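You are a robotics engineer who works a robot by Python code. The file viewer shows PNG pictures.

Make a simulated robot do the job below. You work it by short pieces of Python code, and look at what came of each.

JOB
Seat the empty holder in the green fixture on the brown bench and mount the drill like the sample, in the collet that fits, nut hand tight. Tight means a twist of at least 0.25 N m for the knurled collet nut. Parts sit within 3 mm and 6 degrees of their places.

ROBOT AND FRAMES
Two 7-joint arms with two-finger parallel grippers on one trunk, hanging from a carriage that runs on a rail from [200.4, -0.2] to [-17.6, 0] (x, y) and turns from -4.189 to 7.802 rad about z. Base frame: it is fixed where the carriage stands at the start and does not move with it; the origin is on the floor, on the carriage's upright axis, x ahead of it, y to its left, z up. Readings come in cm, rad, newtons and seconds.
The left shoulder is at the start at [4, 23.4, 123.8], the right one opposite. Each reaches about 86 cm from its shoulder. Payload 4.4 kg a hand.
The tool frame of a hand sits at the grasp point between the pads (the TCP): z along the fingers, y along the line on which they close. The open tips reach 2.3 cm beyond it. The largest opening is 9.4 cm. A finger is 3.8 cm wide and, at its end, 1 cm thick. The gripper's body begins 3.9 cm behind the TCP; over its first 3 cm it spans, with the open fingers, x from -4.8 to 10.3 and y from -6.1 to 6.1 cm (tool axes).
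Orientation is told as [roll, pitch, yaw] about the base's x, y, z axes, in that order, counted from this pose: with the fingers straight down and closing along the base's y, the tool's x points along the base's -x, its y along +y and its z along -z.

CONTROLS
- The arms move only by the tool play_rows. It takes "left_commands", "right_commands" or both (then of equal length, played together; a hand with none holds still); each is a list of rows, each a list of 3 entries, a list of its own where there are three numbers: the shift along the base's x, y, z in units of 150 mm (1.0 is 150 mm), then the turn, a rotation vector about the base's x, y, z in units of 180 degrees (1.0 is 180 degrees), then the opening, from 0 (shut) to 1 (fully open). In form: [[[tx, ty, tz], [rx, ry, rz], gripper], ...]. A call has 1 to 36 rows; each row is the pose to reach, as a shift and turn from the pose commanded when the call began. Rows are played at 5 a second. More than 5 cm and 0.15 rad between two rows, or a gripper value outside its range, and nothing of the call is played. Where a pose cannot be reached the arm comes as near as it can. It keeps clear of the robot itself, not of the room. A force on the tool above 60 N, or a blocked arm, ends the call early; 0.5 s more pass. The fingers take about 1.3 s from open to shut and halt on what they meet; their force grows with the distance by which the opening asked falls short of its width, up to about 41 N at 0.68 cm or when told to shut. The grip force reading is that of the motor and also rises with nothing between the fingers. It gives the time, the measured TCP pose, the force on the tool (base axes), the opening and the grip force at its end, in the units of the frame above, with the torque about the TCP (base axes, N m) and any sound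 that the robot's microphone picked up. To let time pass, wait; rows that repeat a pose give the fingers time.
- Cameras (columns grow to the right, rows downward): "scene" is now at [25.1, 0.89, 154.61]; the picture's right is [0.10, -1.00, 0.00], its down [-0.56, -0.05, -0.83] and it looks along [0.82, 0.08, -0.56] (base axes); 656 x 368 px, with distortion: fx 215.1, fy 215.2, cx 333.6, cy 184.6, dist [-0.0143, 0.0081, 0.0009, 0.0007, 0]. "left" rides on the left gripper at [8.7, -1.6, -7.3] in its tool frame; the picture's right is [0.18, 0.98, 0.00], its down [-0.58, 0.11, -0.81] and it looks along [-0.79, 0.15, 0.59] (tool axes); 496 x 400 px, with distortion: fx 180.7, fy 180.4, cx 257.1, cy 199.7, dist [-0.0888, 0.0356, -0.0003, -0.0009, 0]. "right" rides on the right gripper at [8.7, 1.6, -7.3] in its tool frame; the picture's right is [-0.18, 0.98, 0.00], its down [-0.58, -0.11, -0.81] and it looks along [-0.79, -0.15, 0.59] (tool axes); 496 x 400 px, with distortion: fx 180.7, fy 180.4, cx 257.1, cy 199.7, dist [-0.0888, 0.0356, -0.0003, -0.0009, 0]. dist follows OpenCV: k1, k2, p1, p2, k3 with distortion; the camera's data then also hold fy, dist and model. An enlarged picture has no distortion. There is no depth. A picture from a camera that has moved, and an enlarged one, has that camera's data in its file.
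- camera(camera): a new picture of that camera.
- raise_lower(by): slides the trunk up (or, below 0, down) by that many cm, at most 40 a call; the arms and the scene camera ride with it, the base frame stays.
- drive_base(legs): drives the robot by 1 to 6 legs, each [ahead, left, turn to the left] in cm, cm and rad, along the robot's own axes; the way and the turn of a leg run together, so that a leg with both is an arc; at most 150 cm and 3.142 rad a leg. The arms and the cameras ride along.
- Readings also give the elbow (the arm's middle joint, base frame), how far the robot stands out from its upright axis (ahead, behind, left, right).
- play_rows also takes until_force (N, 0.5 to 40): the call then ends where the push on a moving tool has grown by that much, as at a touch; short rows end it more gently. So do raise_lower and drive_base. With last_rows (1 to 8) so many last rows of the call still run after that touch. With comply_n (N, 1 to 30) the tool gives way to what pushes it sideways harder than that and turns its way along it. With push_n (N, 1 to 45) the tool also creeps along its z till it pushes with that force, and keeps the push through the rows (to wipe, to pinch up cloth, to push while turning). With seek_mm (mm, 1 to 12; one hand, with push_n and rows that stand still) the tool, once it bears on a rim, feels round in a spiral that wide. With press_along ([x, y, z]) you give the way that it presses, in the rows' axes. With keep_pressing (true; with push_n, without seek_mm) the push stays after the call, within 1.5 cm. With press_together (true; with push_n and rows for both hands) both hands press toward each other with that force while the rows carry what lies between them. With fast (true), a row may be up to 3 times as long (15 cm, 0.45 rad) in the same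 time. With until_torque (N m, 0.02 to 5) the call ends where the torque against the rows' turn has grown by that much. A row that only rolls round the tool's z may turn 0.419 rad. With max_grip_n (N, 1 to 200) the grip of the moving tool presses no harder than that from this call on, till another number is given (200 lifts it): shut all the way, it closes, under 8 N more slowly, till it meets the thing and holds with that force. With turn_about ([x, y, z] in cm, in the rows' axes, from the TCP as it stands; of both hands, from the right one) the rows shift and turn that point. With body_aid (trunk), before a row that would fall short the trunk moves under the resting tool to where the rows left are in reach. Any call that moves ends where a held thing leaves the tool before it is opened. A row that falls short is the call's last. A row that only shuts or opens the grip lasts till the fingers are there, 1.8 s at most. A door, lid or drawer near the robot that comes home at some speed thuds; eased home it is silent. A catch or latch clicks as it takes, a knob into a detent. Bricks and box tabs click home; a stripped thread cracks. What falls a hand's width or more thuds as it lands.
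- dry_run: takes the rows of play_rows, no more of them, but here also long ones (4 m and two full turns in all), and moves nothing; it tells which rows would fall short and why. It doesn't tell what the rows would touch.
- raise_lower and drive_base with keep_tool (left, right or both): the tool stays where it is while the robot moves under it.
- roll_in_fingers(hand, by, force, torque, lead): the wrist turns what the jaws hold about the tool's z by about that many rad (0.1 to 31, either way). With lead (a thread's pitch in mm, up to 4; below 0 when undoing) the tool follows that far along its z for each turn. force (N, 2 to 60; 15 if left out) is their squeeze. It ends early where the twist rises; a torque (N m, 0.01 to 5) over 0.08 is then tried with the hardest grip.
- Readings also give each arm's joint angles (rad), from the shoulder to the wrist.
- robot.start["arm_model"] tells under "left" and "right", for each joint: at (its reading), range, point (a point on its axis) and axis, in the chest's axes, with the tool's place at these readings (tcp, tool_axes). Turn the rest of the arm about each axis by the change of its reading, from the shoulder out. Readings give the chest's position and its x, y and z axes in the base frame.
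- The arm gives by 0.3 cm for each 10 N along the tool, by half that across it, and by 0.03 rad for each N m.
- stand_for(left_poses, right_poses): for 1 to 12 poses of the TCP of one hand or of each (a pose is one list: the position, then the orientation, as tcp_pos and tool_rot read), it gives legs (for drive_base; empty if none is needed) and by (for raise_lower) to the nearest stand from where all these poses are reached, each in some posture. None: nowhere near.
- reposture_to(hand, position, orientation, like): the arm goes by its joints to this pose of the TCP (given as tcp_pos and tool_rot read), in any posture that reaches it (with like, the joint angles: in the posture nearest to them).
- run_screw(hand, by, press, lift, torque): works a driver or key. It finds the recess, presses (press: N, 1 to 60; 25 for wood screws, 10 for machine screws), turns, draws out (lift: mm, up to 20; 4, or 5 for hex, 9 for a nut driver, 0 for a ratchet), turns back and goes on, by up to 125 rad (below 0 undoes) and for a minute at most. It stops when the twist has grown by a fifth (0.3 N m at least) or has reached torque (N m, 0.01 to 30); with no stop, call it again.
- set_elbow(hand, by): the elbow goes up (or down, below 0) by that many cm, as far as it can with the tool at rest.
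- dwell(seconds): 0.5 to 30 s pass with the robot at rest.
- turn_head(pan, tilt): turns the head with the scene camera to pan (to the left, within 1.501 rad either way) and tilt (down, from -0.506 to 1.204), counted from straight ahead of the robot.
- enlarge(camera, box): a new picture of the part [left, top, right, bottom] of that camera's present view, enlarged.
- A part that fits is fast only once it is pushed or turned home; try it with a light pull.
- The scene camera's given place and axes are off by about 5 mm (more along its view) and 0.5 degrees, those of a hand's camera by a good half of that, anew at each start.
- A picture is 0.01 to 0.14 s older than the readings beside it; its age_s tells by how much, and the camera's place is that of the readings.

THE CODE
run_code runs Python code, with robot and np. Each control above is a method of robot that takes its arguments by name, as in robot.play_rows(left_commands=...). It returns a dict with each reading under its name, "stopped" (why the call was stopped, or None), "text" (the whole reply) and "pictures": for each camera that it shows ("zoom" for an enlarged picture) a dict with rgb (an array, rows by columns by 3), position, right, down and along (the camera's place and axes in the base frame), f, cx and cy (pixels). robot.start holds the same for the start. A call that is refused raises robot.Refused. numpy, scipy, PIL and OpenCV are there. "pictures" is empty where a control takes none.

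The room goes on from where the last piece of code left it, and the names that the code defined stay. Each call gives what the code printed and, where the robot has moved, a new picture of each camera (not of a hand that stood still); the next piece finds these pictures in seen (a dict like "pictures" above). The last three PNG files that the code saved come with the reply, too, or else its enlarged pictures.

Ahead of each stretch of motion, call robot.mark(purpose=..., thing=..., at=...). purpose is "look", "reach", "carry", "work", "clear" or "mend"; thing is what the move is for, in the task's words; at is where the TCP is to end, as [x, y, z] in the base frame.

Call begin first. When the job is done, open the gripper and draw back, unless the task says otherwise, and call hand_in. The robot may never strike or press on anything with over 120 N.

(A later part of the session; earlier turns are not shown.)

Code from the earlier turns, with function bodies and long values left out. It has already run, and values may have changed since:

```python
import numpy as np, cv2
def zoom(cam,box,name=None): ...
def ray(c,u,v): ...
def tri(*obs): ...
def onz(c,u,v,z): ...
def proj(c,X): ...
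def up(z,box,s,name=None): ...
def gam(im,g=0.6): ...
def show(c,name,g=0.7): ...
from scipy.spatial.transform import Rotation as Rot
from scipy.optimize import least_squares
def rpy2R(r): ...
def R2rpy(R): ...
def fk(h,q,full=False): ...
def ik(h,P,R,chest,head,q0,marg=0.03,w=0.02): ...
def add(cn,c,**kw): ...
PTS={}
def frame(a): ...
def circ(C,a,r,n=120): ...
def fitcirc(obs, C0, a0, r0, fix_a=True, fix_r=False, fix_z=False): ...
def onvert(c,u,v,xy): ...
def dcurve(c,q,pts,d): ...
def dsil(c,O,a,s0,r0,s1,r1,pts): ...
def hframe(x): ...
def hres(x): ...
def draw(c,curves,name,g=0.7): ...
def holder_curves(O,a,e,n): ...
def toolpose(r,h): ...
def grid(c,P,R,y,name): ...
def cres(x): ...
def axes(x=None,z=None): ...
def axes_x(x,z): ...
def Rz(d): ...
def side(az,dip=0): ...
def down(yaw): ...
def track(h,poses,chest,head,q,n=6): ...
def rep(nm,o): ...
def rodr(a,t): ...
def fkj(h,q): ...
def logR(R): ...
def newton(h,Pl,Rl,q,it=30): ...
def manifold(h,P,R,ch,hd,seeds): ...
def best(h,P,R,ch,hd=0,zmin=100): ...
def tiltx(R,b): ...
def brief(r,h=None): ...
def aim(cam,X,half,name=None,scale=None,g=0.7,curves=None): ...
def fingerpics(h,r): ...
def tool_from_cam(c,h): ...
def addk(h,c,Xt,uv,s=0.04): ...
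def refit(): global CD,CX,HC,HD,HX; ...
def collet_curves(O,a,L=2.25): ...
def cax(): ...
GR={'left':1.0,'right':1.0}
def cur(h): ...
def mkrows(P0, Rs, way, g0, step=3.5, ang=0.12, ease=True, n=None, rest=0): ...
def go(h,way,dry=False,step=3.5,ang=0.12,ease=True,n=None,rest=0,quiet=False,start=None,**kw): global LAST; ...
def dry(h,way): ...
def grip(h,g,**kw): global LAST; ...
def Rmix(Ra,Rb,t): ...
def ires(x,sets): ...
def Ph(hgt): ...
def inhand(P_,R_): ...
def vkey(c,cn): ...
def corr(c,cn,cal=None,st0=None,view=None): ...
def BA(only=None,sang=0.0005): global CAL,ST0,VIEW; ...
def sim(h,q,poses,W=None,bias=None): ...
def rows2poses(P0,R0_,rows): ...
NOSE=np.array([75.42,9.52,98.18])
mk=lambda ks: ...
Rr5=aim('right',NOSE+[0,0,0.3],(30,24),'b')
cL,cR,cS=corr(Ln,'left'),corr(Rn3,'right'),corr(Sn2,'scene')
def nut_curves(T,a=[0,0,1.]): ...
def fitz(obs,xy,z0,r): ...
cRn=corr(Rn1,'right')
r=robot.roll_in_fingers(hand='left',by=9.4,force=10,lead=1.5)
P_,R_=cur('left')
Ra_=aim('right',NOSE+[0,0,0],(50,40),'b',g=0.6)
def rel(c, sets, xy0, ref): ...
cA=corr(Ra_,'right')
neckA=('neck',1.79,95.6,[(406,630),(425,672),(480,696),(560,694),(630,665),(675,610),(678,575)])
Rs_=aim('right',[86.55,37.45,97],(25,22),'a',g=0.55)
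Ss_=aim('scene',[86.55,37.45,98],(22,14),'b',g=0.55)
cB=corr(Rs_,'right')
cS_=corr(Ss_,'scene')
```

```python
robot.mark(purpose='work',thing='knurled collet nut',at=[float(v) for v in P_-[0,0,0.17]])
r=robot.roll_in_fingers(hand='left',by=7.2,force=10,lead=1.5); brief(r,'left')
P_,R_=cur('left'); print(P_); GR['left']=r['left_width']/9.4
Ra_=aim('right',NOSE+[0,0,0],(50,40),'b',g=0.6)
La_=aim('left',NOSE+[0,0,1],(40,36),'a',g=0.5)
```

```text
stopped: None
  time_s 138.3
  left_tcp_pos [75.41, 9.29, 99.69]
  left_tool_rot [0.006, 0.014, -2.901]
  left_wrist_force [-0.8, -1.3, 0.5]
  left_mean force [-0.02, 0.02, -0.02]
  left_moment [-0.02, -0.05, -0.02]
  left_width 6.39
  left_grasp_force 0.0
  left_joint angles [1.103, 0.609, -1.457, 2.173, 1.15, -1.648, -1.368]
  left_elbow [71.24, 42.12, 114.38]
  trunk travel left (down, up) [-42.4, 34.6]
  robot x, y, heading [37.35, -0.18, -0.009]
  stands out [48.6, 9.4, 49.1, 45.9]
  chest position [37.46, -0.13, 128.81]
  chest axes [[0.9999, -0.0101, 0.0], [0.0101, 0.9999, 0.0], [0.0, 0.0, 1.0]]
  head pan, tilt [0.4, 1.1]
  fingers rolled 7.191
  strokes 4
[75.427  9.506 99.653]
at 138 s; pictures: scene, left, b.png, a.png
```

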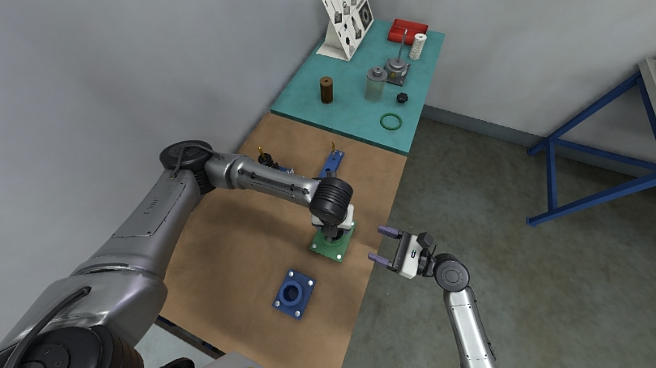

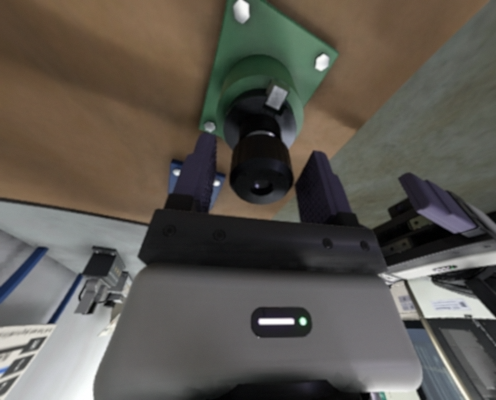

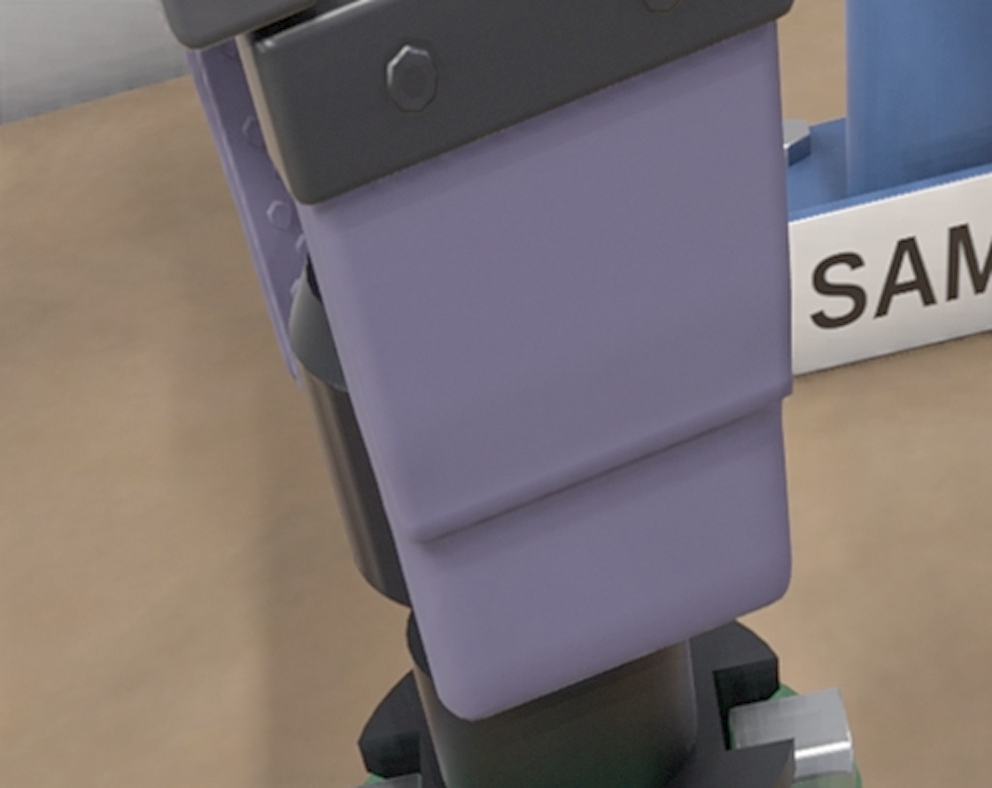

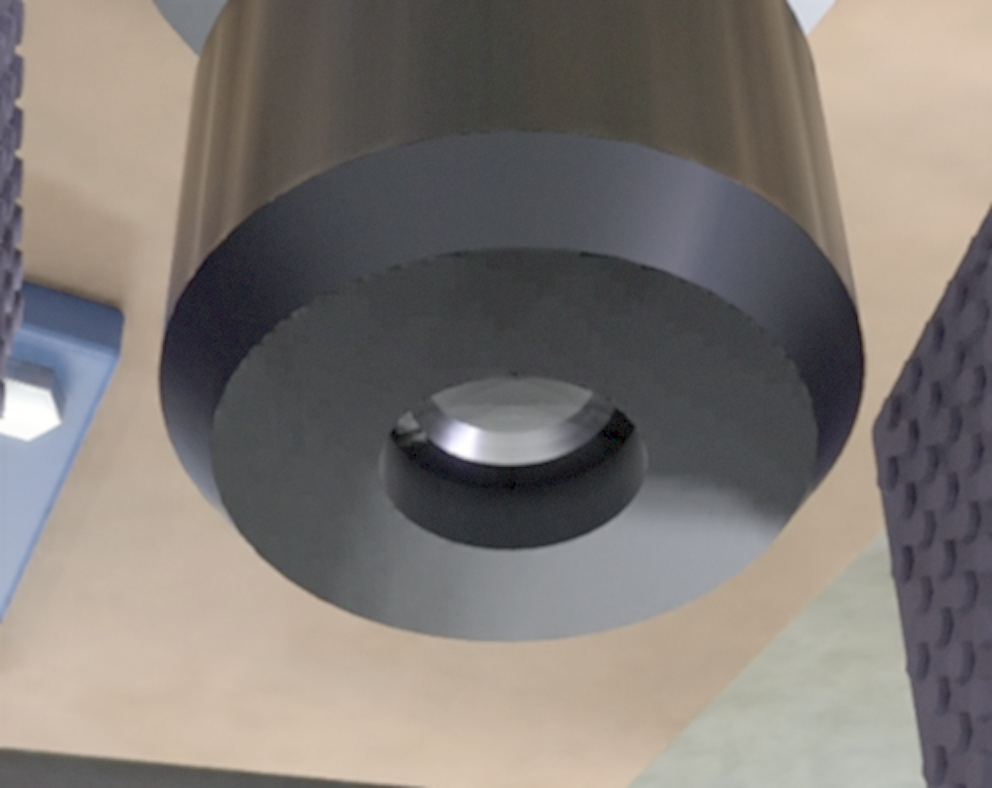

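```python
P_,R_=cur('left'); DT=PTS['dtip'].copy(); Rd=down(-168); Pd=np.array([102.07,20.5,DT[2]-1.7])
wayH=[(P_+[0.2,0.1,3.4],R_,0.68),(np.array([90,15.5,104.5]),Rd,0.45),(Pd+[0,0,5.4],Rd,0.27)]
rows=mkrows(P_,R_,wayH,GR['left'],step=3); t=robot.dry_run(left_commands=rows)['text']; print(t); assert t=='every row is in reach'
print(np.round([p for p,_ in rows2poses(P_,R_,rows)],1).tolist())
robot.mark(purpose='reach',thing='drill',at=[float(v) for v in Pd])
r=go('left',wayH,step=3)
def drill_curves(T,a=np.array([0,0,1.]),L=11.8): return [circ(T-0.3*a,a,0.5),circ(T-6.25*a,a,0.5),circ(T-10.2*a,a,0.5),circ(T-L*a,a,0.5),np.array([T,T-L*a])]
Ld=aim('left',DT-[0,0,4],(70,64),'a',curves=drill_curves(DT)+mk(['rbf_l','rbf_r','rkf_r','hole']))
Ra_=aim('right',NOSE+[0,0,0],(50,40),'b',g=0.6)
Sa_=aim('scene',NOSE+[0,0,1.5],(30,20),None); Sa_=up(Sa_,(390,130,790,520),2.4); show(Sa_,'c',0.55)
```

```text
every row is in reach
[[75.5, 9.5, 101.4], [75.6, 9.6, 102.9], [76.0, 9.8, 103.3], [77.3, 10.3, 103.7], [79.8, 11.3, 104.1], [83.3, 12.8, 104.3], [87.2, 14.3, 104.5], [90.5, 15.7, 104.5], [93.3, 16.8, 104.2], [95.7, 17.9, 103.6], [97.8, 18.7, 102.9], [99.5, 19.4, 102.2], [100.9, 20.0, 101.6], [102.1, 20.5, 101.0]]
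stopped: None
  time_s 142.1
  left_tcp_pos [102.02, 20.48, 100.98]
  left_tool_rot [0.003, -0.003, -2.937]
  left_wrist_force [0.5, 0.1, -0.8]
  left_moment [-0.04, 0.02, -0.03]
  left_width 2.54
  left_grasp_force 0.1
  left_joint angles [1.262, 0.504, -1.342, 1.194, 1.299, -1.539, -2.262]
  left_elbow [74.93, 38.58, 118.94]
  left joints allow a turn about the tool's z of [0.698, -5.76]
  trunk travel left (down, up) [-42.4, 34.6]
  robot x, y, heading [37.35, -0.18, -0.009]
  stands out [75.4, 9.4, 46.7, 45.9]
  chest position [37.45, -0.11, 128.81]
  chest axes [[0.9999, -0.0101, -0.0001], [0.0101, 0.9999, 0.0001], [0.0001, -0.0001, 1.0]]
  head pan, tilt [0.4, 1.1]
  cam-tcp [102.085  20.535 100.978] err [0.015 0.035 0.002] [-0.311  0.209 -0.197]
at 142 s; pictures: scene, left, a.png, b.png, c.png
```

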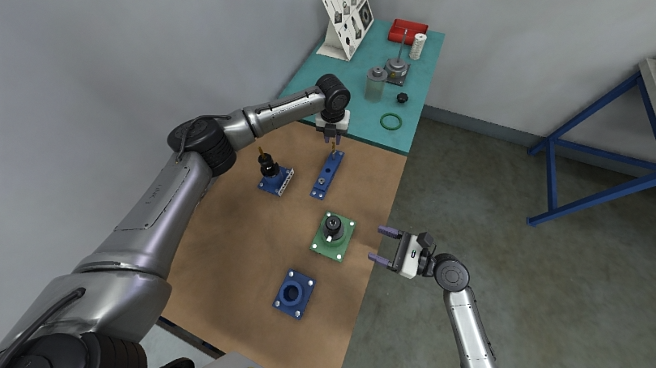

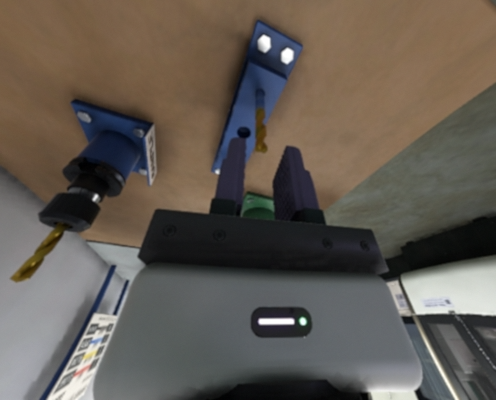

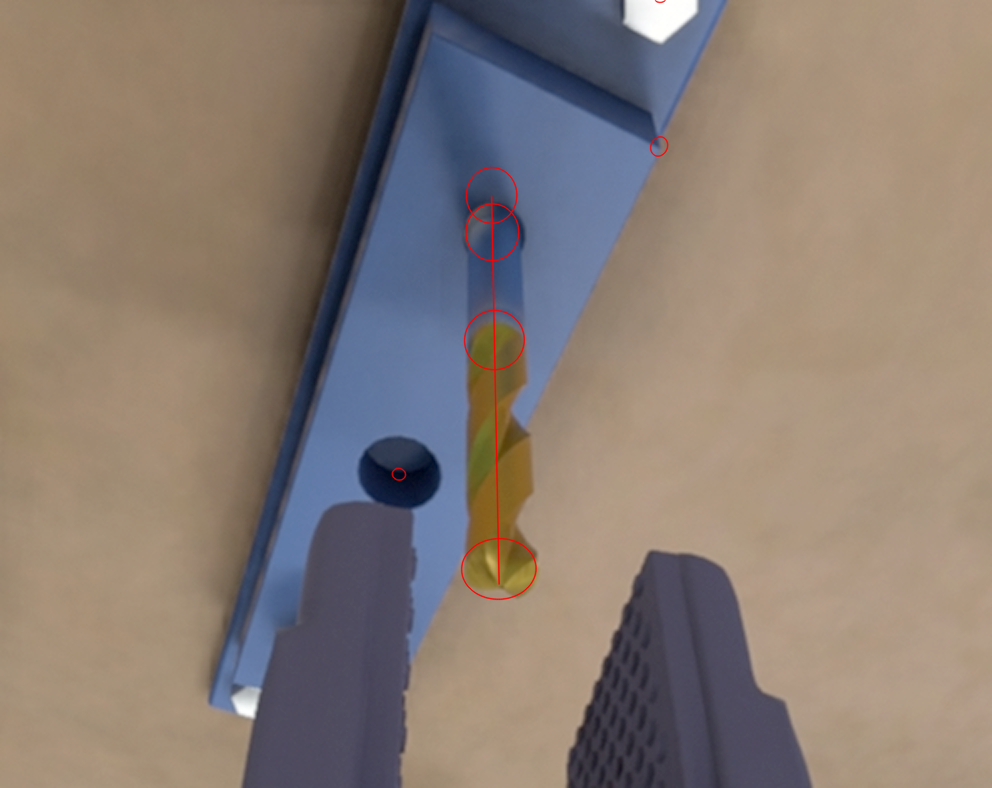

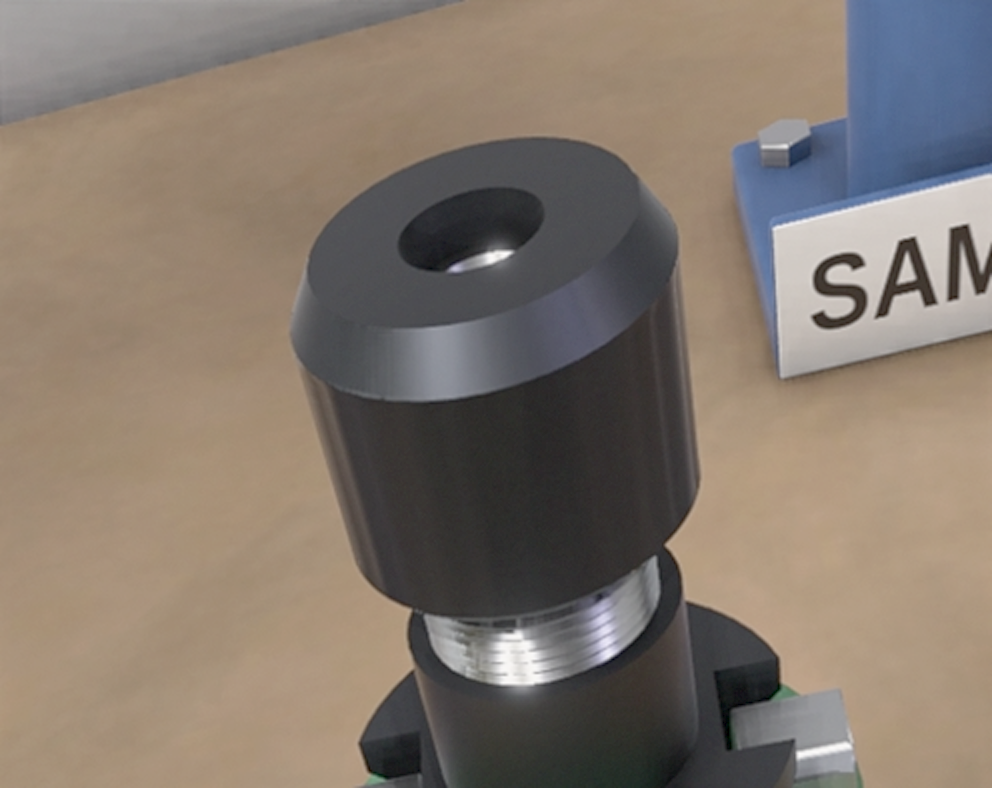

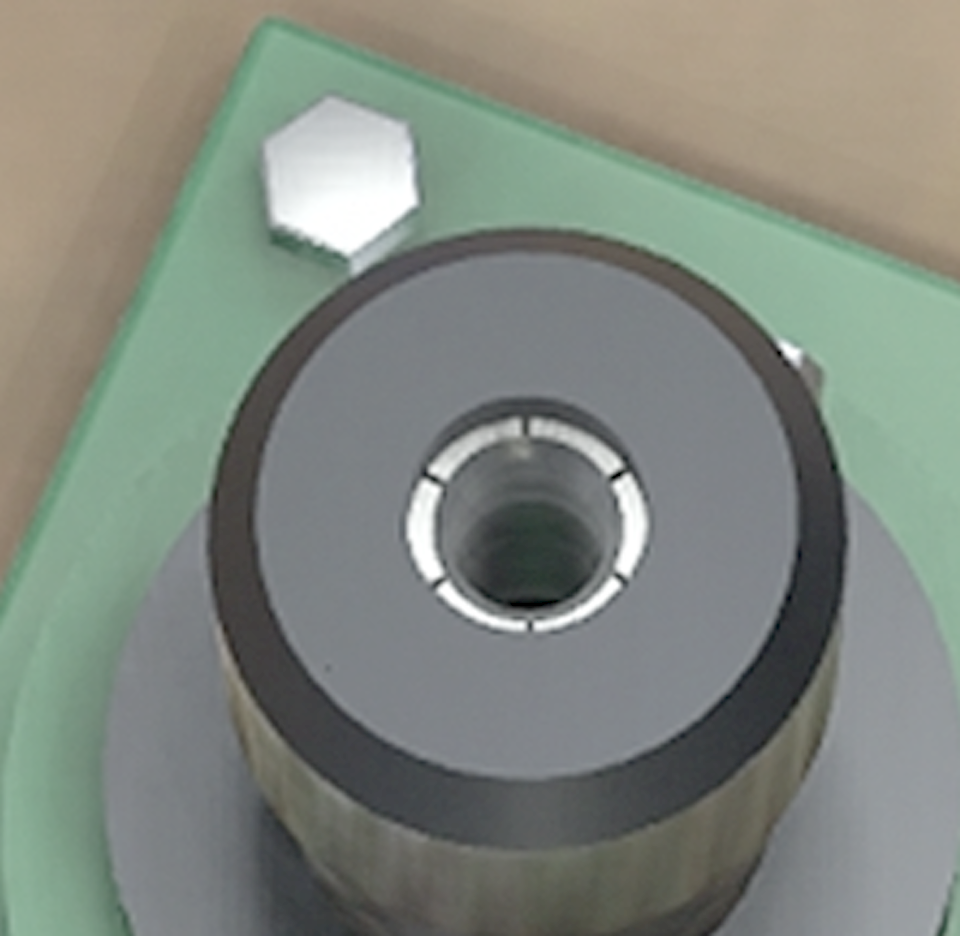

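```python
P_,R_=cur('left')
r=go('left',[(Pd,Rd,0.27)],step=1.3,until_force=5)
P_,R_=cur('left'); print(R_.T@(DT-P_))
Ld=aim('left',DT-[0,0,4],(70,64),'a',curves=drill_curves(DT)+mk(['rbf_l','rbf_r','rkf_r','hole']))
```

```text
stopped: None
  time_s 144.7
  left_tcp_pos [101.88, 20.51, 95.6]
  left_tool_rot [0.001, -0.005, -2.937]
  left_wrist_force [0.0, -1.1, -0.3]
  left_moment [-0.01, -0.03, 0.02]
  left_width 2.54
  left_grasp_force 0.0
  left_joint angles [1.19, 0.475, -1.358, 1.121, 1.257, -1.456, -2.297]
  left_elbow [74.38, 37.31, 116.34]
  left joints allow a turn about the tool's z of [0.698, -6.283]
  trunk travel left (down, up) [-42.4, 34.6]
  robot x, y, heading [37.35, -0.18, -0.009]
  stands out [75.3, 9.4, 45.6, 45.9]
  chest position [37.45, -0.12, 128.81]
  chest axes [[0.9999, -0.0101, -0.0001], [0.0101, 0.9999, 0.0], [0.0001, 0.0, 1.0]]
  head pan, tilt [0.4, 1.1]
  cam-tcp [101.995  20.583  95.504] err [-0.075  0.083 -0.073] [-0.263  0.196 -0.215]
[ 0.036  0.096 -1.773]
at 145 s; pictures: scene, left, a.png
```

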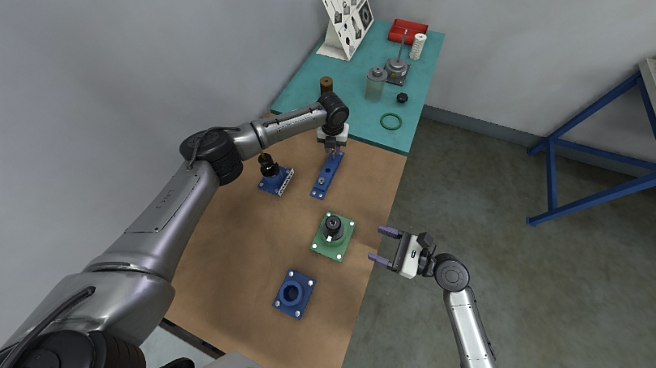

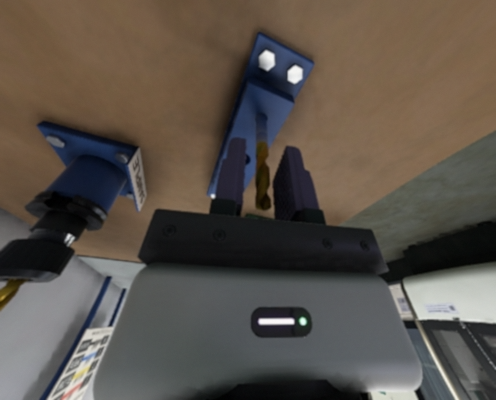

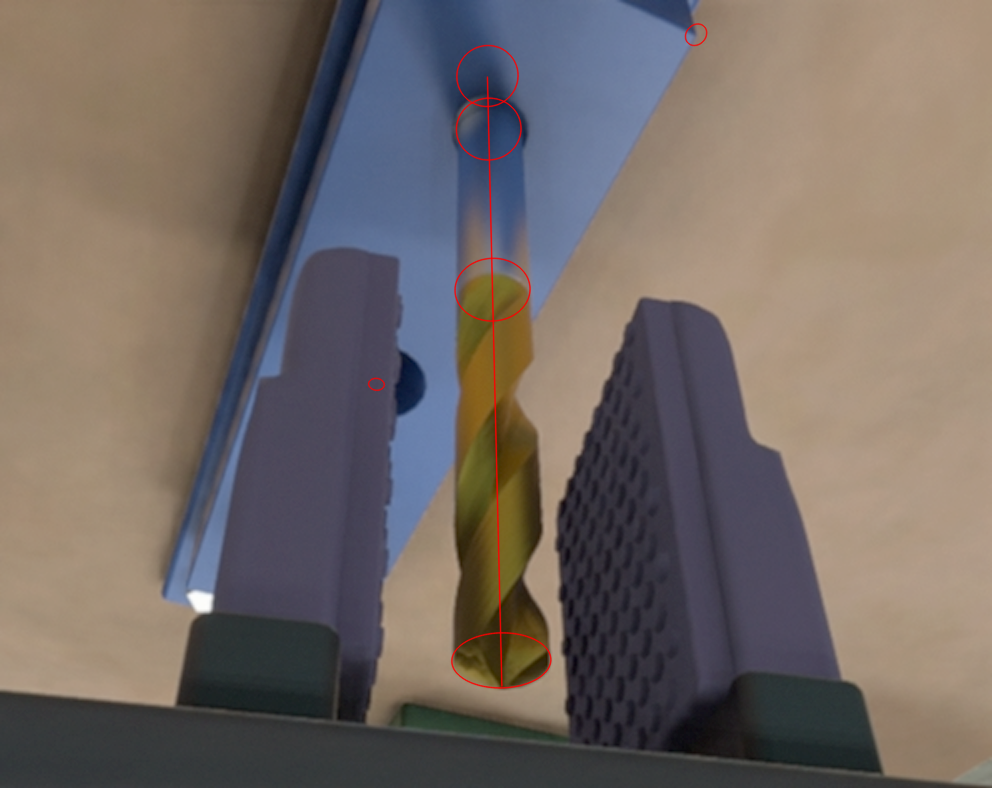

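```python
d=R_@np.array([0.03,0.09,0]); row=[list(map(float,d/15)),[0,0,0]]
r=robot.play_rows(left_commands=[row+[0.2],row+[0.0]],max_grip_n=25); GR['left']=0; brief(r,'left')
P_,R_=cur('left'); Dt=R_.T@(DT-P_); print(Dt)
Ld=aim('left',DT-[0,0,4],(70,64),'a',curves=drill_curves(DT)+mk(['rbf_l','rbf_r','rkf_r','hole']))
CH=np.array(r['chest position'])
NT=np.array([NOSE[0],NOSE[1],99.9])
wayI=[(P_+[0,0,3.2],R_,0),(np.array([98,19,106.]),Rd,0),(np.array([86,14,111.7]),Rd,0),(NT+[0,0,1.2+10.1],Rd,0)]
rows=mkrows(P_,R_,wayI,0,step=2.8);ps=rows2poses(P_,R_,rows)
for i,(x,pp) in enumerate(zip(sim('left',r['left_joint angles'],ps),ps)):
    print(i,np.round(pp[0],1),np.round(x[0],2),'el',np.round(x[1],1),'worst',round(x[2],1),round(x[3],2))
print(robot.dry_run(left_commands=rows)['text'])
```

```text
stopped: None
  time_s 146.2
  left_tcp_pos [102.05, 20.49, 95.53]
  left_tool_rot [0.0, 0.004, -2.936]
  left_wrist_force [0.6, 0.8, -0.7]
  left_moment [-0.04, 0.01, 0.0]
  left_width 0.93
  left_grasp_force 25.3
  left_joint angles [1.19, 0.471, -1.358, 1.117, 1.251, -1.452, -2.295]
  left_elbow [74.63, 37.22, 116.64]
  left joints allow a turn about the tool's z of [0.698, -6.283]
  trunk travel left (down, up) [-42.4, 34.6]
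  robot x, y, heading [37.35, -0.18, -0.009]
  stands out [75.4, 9.4, 45.4, 45.9]
  chest position [37.46, -0.12, 128.81]
  chest axes [[0.9999, -0.0101, 0.0], [0.0101, 0.9999, 0.0], [0.0, 0.0, 1.0]]
  head pan, tilt [0.4, 1.1]
[-0.059 -0.078 -1.631]
0 [102.1  20.4  97.1] [ 1.21  0.48 -1.35  1.14  1.26 -1.48 -2.29] el [ 74.5  37.5 117.2] worst 37.8 0.0
1 [102.1  20.4  98.6] [ 1.23  0.49 -1.35  1.16  1.27 -1.5  -2.28] el [ 74.6  37.8 117.9] worst 38.2 0.0
2 [101.9  20.4 100.3] [ 1.25  0.5  -1.34  1.19  1.28 -1.53 -2.26] el [ 74.6  38.3 118.6] worst 38.6 0.0
3 [101.   20.1 102.3] [ 1.27  0.53 -1.33  1.26  1.29 -1.57 -2.22] el [ 74.4  39.1 119.4] worst 39.5 0.0
4 [ 99.5  19.5 104.5] [ 1.28  0.56 -1.32  1.36  1.31 -1.61 -2.16] el [ 74.1  40.2 120.1] worst 40.6 0.0
5 [ 97.6  18.9 106.4] [ 1.3   0.59 -1.31  1.46  1.33 -1.65 -2.09] el [ 73.7  41.1 120.7] worst 41.6 0.0
6 [ 95.3  17.9 108.1] [ 1.31  0.61 -1.29  1.57  1.35 -1.69 -2.01] el [ 73.4  42.  121.2] worst 42.6 0.0
7 [ 92.5  16.8 109.8] [ 1.31  0.63 -1.28  1.69  1.38 -1.73 -1.91] el [ 73.1  42.7 121.6] worst 43.3 0.0
8 [ 89.5  15.5 111.1] [ 1.32  0.64 -1.27  1.8   1.41 -1.76 -1.81] el [ 72.8  43.1 121.8] worst 43.8 0.0
9 [ 86.6  14.3 111.7] [ 1.31  0.65 -1.26  1.91  1.42 -1.78 -1.71] el [ 72.7  43.2 121.7] worst 44.0 0.0
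10 [ 84.1  13.2 111.7] [ 1.3   0.65 -1.27  1.99  1.43 -1.79 -1.63] el [ 72.7  43.2 121.4] worst 44.0 0.0
11 [ 81.8  12.2 111.7] [ 1.3   0.64 -1.27  2.06  1.44 -1.79 -1.55] el [ 72.8  42.9 121.1] worst 43.8 0.0
12 [ 79.8  11.4 111.6] [ 1.29  0.63 -1.27  2.12  1.44 -1.8  -1.48] el [ 72.9  42.6 120.8] worst 43.5 0.0
13 [ 78.2  10.7 111.5] [ 1.28  0.62 -1.28  2.17  1.44 -1.8  -1.42] el [ 73.1  42.2 120.6] worst 43.1 0.0
14 [ 76.7  10.1 111.4] [ 1.28  0.6  -1.28  2.2   1.45 -1.81 -1.37] el [ 73.3  41.8 120.3] worst 42.7 0.0
15 [ 75.4   9.5 111.2] [ 1.27  0.59 -1.29  2.24  1.44 -1.81 -1.33] el [ 73.5  41.3 120. ] worst 42.2 0.0
every row is in reach
at 146 s; pictures: scene, left, a.png
```

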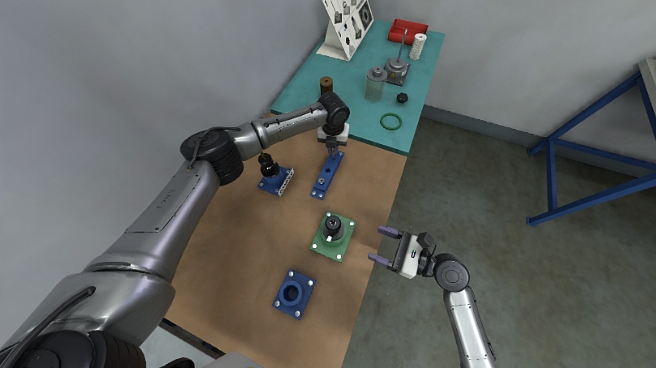

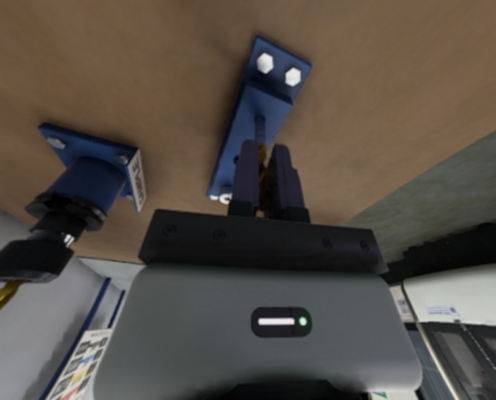

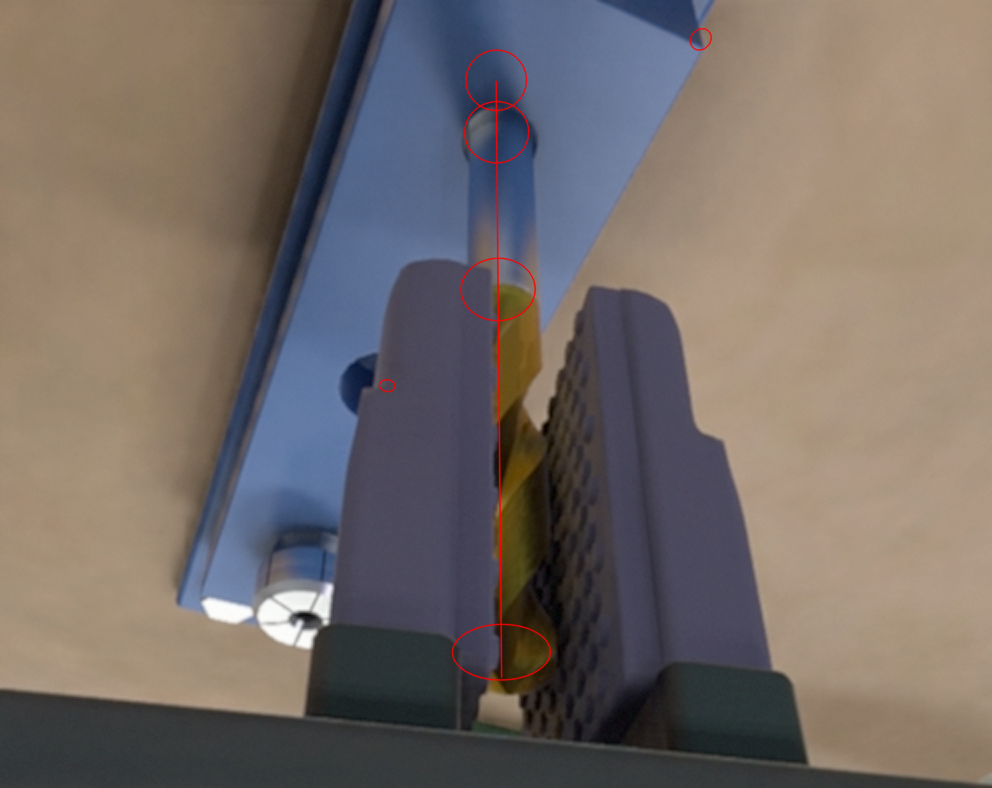

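```python
wayI[0]=(P_+[0,0,3.8],R_,0)
robot.mark(purpose='carry',thing='drill',at=[float(NT[0]),float(NT[1]),103.65])
r=go('left',wayI,step=2.6,rest=1)
P_,R_=cur('left'); Dt=np.array([0,0,-1.72]); T=P_+R_@Dt
cv=drill_curves(T,-R_[:,2])+nut_curves(NT)
La_=aim('left',NT+[0,0,2.5],(45,40),'a',g=0.6); Ra_=aim('right',NT+[0,0,2.3],(50,48),'b',g=0.6)
Sa_=aim('scene',NT+[0,0,1.5],(30,20),None); Sa_=up(Sa_,(390,130,790,520),2.4); show(Sa_,'c',0.55)
```

```text
stopped: None
  time_s 150.3
  left_tcp_pos [75.32, 9.38, 111.08]
  left_tool_rot [0.003, -0.004, -2.928]
  left_wrist_force [0.0, 0.4, -0.9]
  left_moment [0.0, 0.0, 0.01]
  left_width 0.9
  left_grasp_force 24.5
  left_joint angles [1.342, 0.602, -1.363, 2.244, 1.473, -1.744, -1.304]
  left_elbow [74.01, 41.69, 122.22]
  left joints allow a turn about the tool's z of [1.571, -4.363]
  trunk travel left (down, up) [-42.4, 34.6]
  robot x, y, heading [37.35, -0.18, -0.009]
  stands out [48.7, 9.4, 49.2, 45.9]
  chest position [37.47, -0.12, 128.79]
  chest axes [[0.9999, -0.0101, 0.0001], [0.0101, 0.9999, 0.0001], [-0.0001, -0.0001, 1.0]]
  head pan, tilt [0.4, 1.1]
  cam-tcp [ 75.14    9.541 111.206] err [-0.28   0.021  0.006] [-0.173  0.04   0.374]
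at 150 s; pictures: scene, left, a.png, b.png, c.png
```

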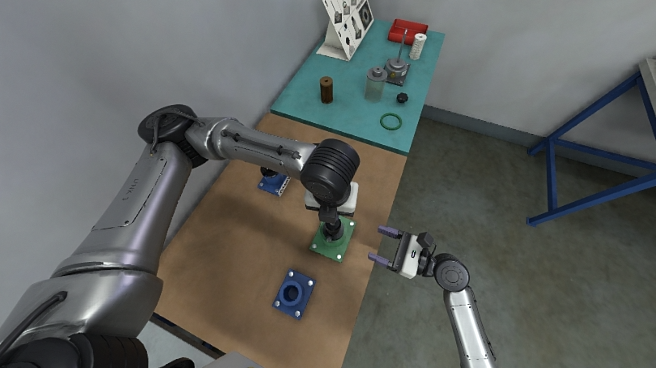

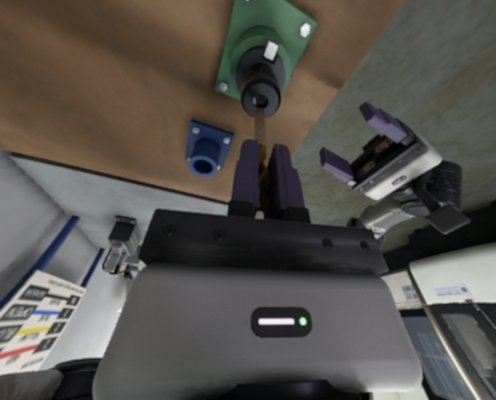

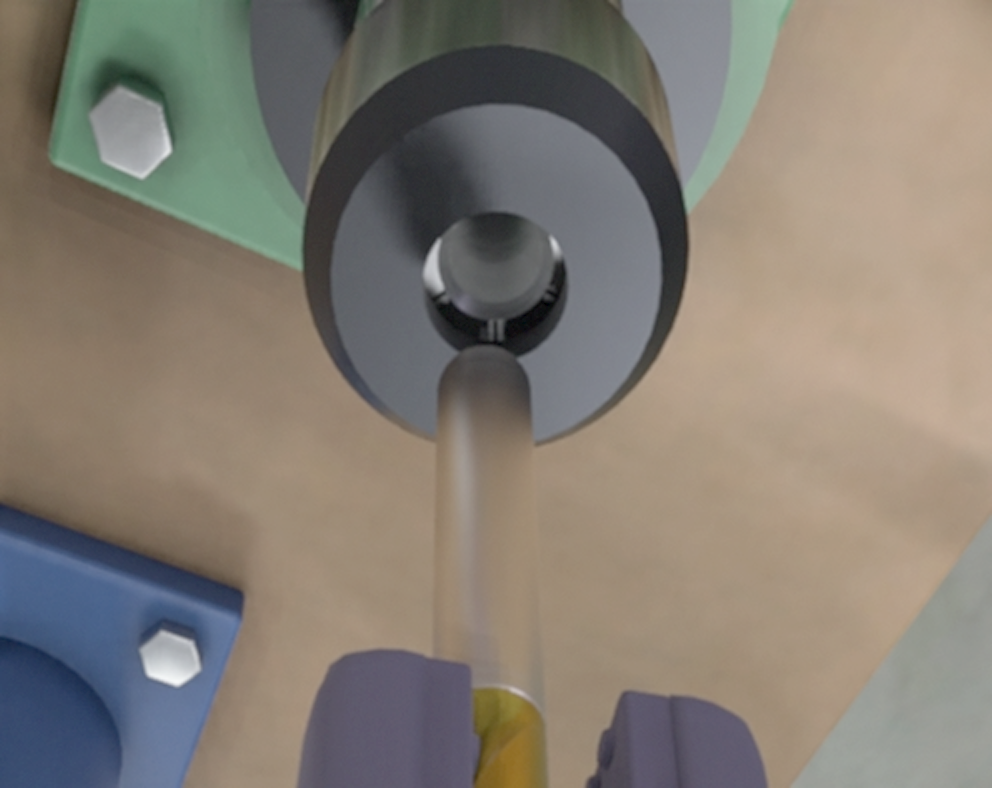

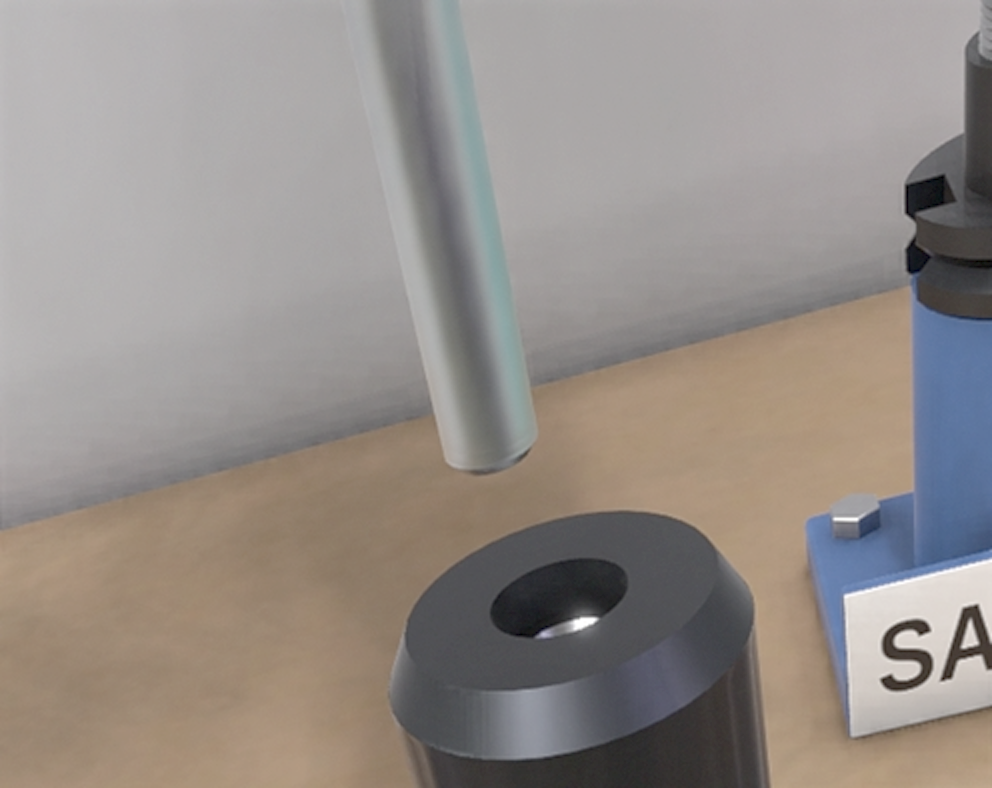

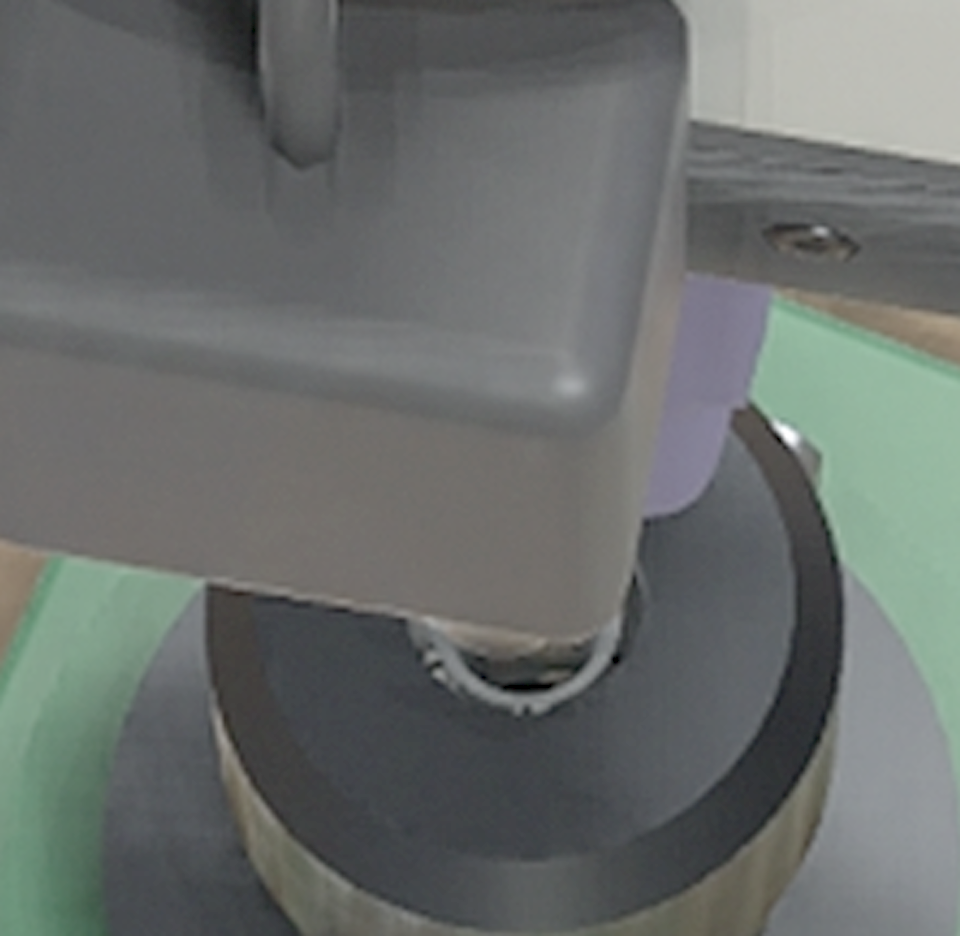

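```python
def anchor(c,sets,T):
    # shift the camera so that the nut's rims fall where seen
    def mkc(x):
        d=dict(c); d['position']=c['position']+x[0]*c['right']+x[1]*c['down']; return d
    def f(x):
        d=mkc(x); return np.concatenate([dcurve(d,proj(d,circ(T,[0,0,1],r_,360)),p,np.linalg.norm(d['position']-T)) for r_,p in sets])
    s=least_squares(f,[0,0]); print('shift',s.x,np.abs(s.fun).max().round(3)); return mkc(s.x)
nutL=[(1.8,[(331,280),(380,155),(495,104),(615,160),(662,275),(620,390),(380,398)]),(0.78,[(423,280),(495,212),(567,280),(540,340),(450,342)])]
nutR=[(1.8,[(405,635),(440,680),(500,690),(600,668),(690,610),(719,560),(680,520),(620,511),(520,530),(440,580)]),(0.78,[(490,612),(535,638),(600,617),(628,580),(585,558),(525,574)])]
cl=anchor(corr(La_,'left'),nutL,NT); cr=anchor(corr(Ra_,'right'),nutR,NT)
def fitdrill(cl,cr,pl,pr,rim):
    def f(x):
        B=x[:3];a_=np.array([x[3],x[4],1.]);a_/=np.linalg.norm(a_)
        out=dsil(cl,B,a_,0,x[5],1,x[5],pl)+dsil(cr,B,a_,0,x[5],1,x[5],pr)
        out+=dcurve(cr,proj(cr,circ(B,a_,x[5],200)),rim,22) if rim else [x[2]-NT[2]]
        return np.array(out)
    s=least_squares(f,np.r_[NT+[-0.2,0,1.5],0,0,0.5]); print(s.x[:3]-NT,np.degrees(s.x[3:5]),s.x[5],np.abs(s.fun).max().round(3)); return s.x
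DX=fitdrill(cl,cr,[(438,390),(436,500),(434,640),(531,390),(535,500),(542,690)],[(347,10),(395,240),(442,450),(458,5),(497,215),(536,425)],[(446,461),(480,469),(520,456),(537,437)])
print(R_[:,2],P_, 'length',T[2]-DX[2]+0.1)
```

```text
shift [-0.011 -0.034] 0.056
shift [-0.059  0.117] 0.078
[-0.391 -0.028  1.473] [0.579 0.547] 0.4873456401704877 0.017
[-0.001 -0.003 -1.   ] [ 75.14    9.541 111.206] length 11.652860995057798
at 150 s; pictures: none, as the robot has not moved
```

```python
P_,R_=cur('left'); ad=np.array([DX[3],DX[4],1.]);ad/=np.linalg.norm(ad); Bt=R_.T@(DX[:3]-P_)
Rdi=Rot.from_rotvec(0.9*np.cross(ad,[0,0,1])).as_matrix()@R_
r=go('left',[(NT+[0,0,0.7]-Rdi@Bt,Rdi,0),(NT+[0,0,0.2]-Rdi@Bt,Rdi,0)],step=0.4,until_force=3,rest=1)
La_=aim('left',NT+[0,0,2.5],(45,40),'a',g=0.6); Ra_=aim('right',NT+[0,0,2.3],(50,48),'b',g=0.6)
```

```text
stopped: None
  time_s 151.5
  left_tcp_pos [75.48, 9.35, 109.84]
  left_tool_rot [-0.01, 0.004, -2.927]
  left_wrist_force [0.6, 0.2, -1.6]
  left_moment [-0.03, 0.02, 0.0]
  left_width 0.9
  left_grasp_force 24.8
  left_joint angles [1.325, 0.599, -1.386, 2.231, 1.436, -1.738, -1.314]
  left_elbow [73.83, 41.62, 121.31]
  left joints allow a turn about the tool's z of [1.571, -4.363]
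  trunk travel left (down, up) [-42.4, 34.6]
  robot x, y, heading [37.35, -0.18, -0.009]
  stands out [49.0, 9.4, 49.0, 45.9]
  chest position [37.46, -0.13, 128.79]
  chest axes [[0.9999, -0.0101, 0.0], [0.0101, 0.9999, 0.0], [0.0, 0.0, 1.0]]
  head pan, tilt [0.4, 1.1]
  cam-tcp [ 75.634   9.433 109.856] err [ 0.192 -0.052 -0.077] [ 0.188  0.245 -0.03 ]
at 152 s; pictures: scene, left, a.png, b.png
```

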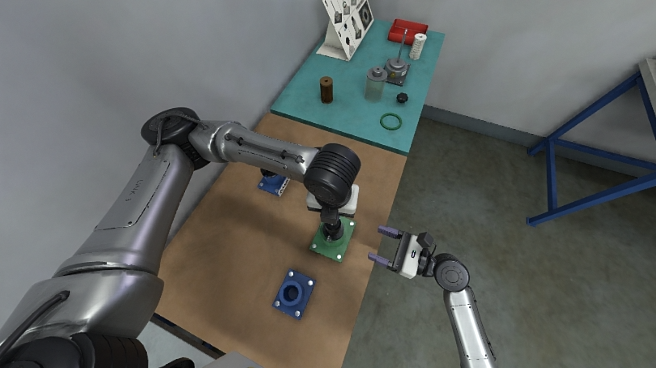

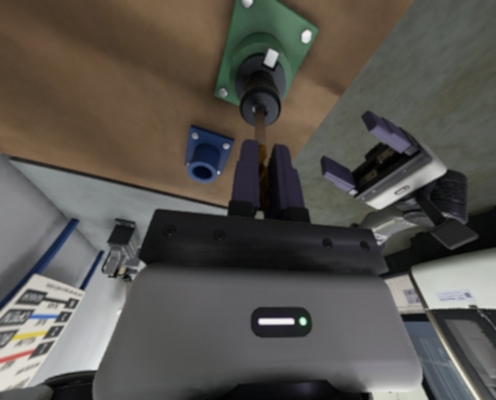

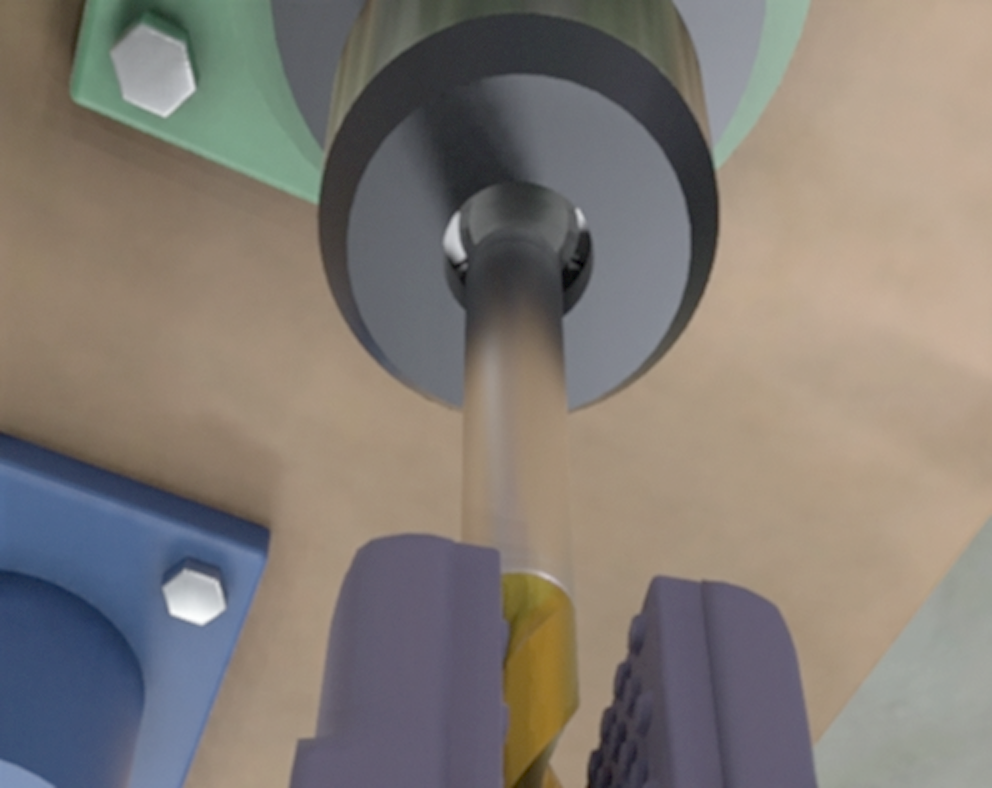

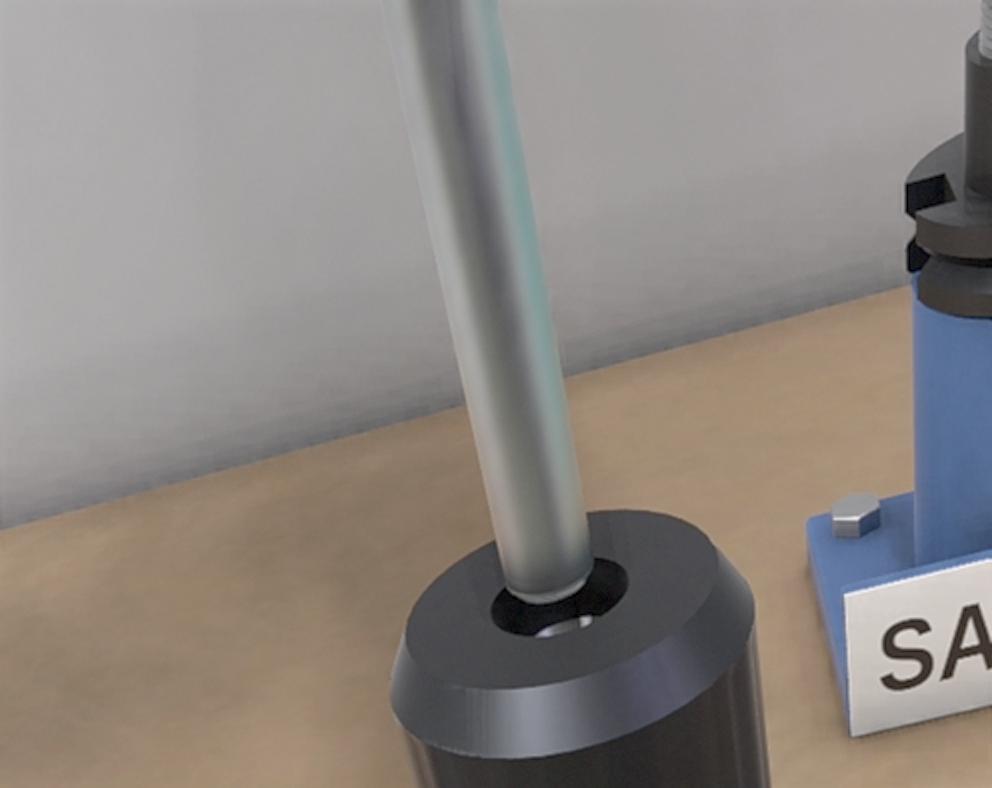

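```python
nutL=[(1.8,[(347,245),(400,122),(520,74),(640,125),(691,250),(650,355),(400,368)]),(0.78,[(444,250),(518,181),(593,255),(566,314),(464,305)])]
cl=anchor(corr(La_,'left'),nutL,NT); cr=anchor(corr(Ra_,'right'),nutR,NT)
DX=fitdrill(cl,cr,[(467,290),(464,420),(461,530),(561,290),(567,420),(573,580)],[(385,10),(446,300),(504,580),(497,5),(550,320),(592,555)],[(508,590),(535,596),(570,587),(592,565)])
P_,R_=cur('left'); off=np.clip((NT-DX[:3])*[1,1,0],-0.12,0.12); print(off)
r=go('left',[(P_+off+[0,0,-0.5],R_,0),(P_+off+[0,0,-6.7],R_,0)],step=0.3,ease=False,until_force=5)
P_,R_=cur('left'); print('tip',P_+R_@Dt)
Ra_=aim('right',NT+[0,0,2.3],(50,48),'b',g=0.6)
```

```text
shift [-0.137  0.196] 0.027
shift [-0.052  0.088] 0.078
[-0.058  0.028  0.239] [ 0.359 -0.072] 0.48818046831233486 0.016
[ 0.058 -0.028 -0.   ]
stopped: stopped in row 23 (left hand): the force on the tool changed by as much as was asked; the commanded pose now lies on the row's line, as far along as the tool got
  time_s 156.8
  left_tcp_pos [75.54, 9.32, 103.47]
  left_tool_rot [-0.011, 0.01, -2.93]
  left_wrist_force [0.3, -0.7, 0.0]
  left_moment [-0.01, 0.05, 0.0]
  left_width 0.9
  left_grasp_force 25.3
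  left_joint angles [1.223, 0.604, -1.471, 2.196, 1.274, -1.665, -1.353]
  left_elbow [72.68, 41.43, 117.85]
  left joints allow a turn about the tool's z of [1.745, -4.363]
  trunk travel left (down, up) [-42.4, 34.6]
  robot x, y, heading [37.35, -0.18, -0.009]
  stands out [49.0, 9.4, 48.8, 45.9]
  chest position [37.45, -0.12, 128.79]
  chest axes [[0.9999, -0.0101, -0.0001], [0.0101, 0.9999, 0.0], [0.0001, 0.0, 1.0]]
  head pan, tilt [0.4, 1.1]
  stopped in row 23 (left hand) the force on the tool changed by as much as was asked; the commanded pose now lies on the row's line, as far along as the tool got
  cam-tcp [ 75.626   9.504 103.589] err [-0.066  0.099  0.433] [ 0.133 -0.065 -0.099]
tip [ 75.617   9.485 105.309]
at 157 s; pictures: scene, left, b.png
```

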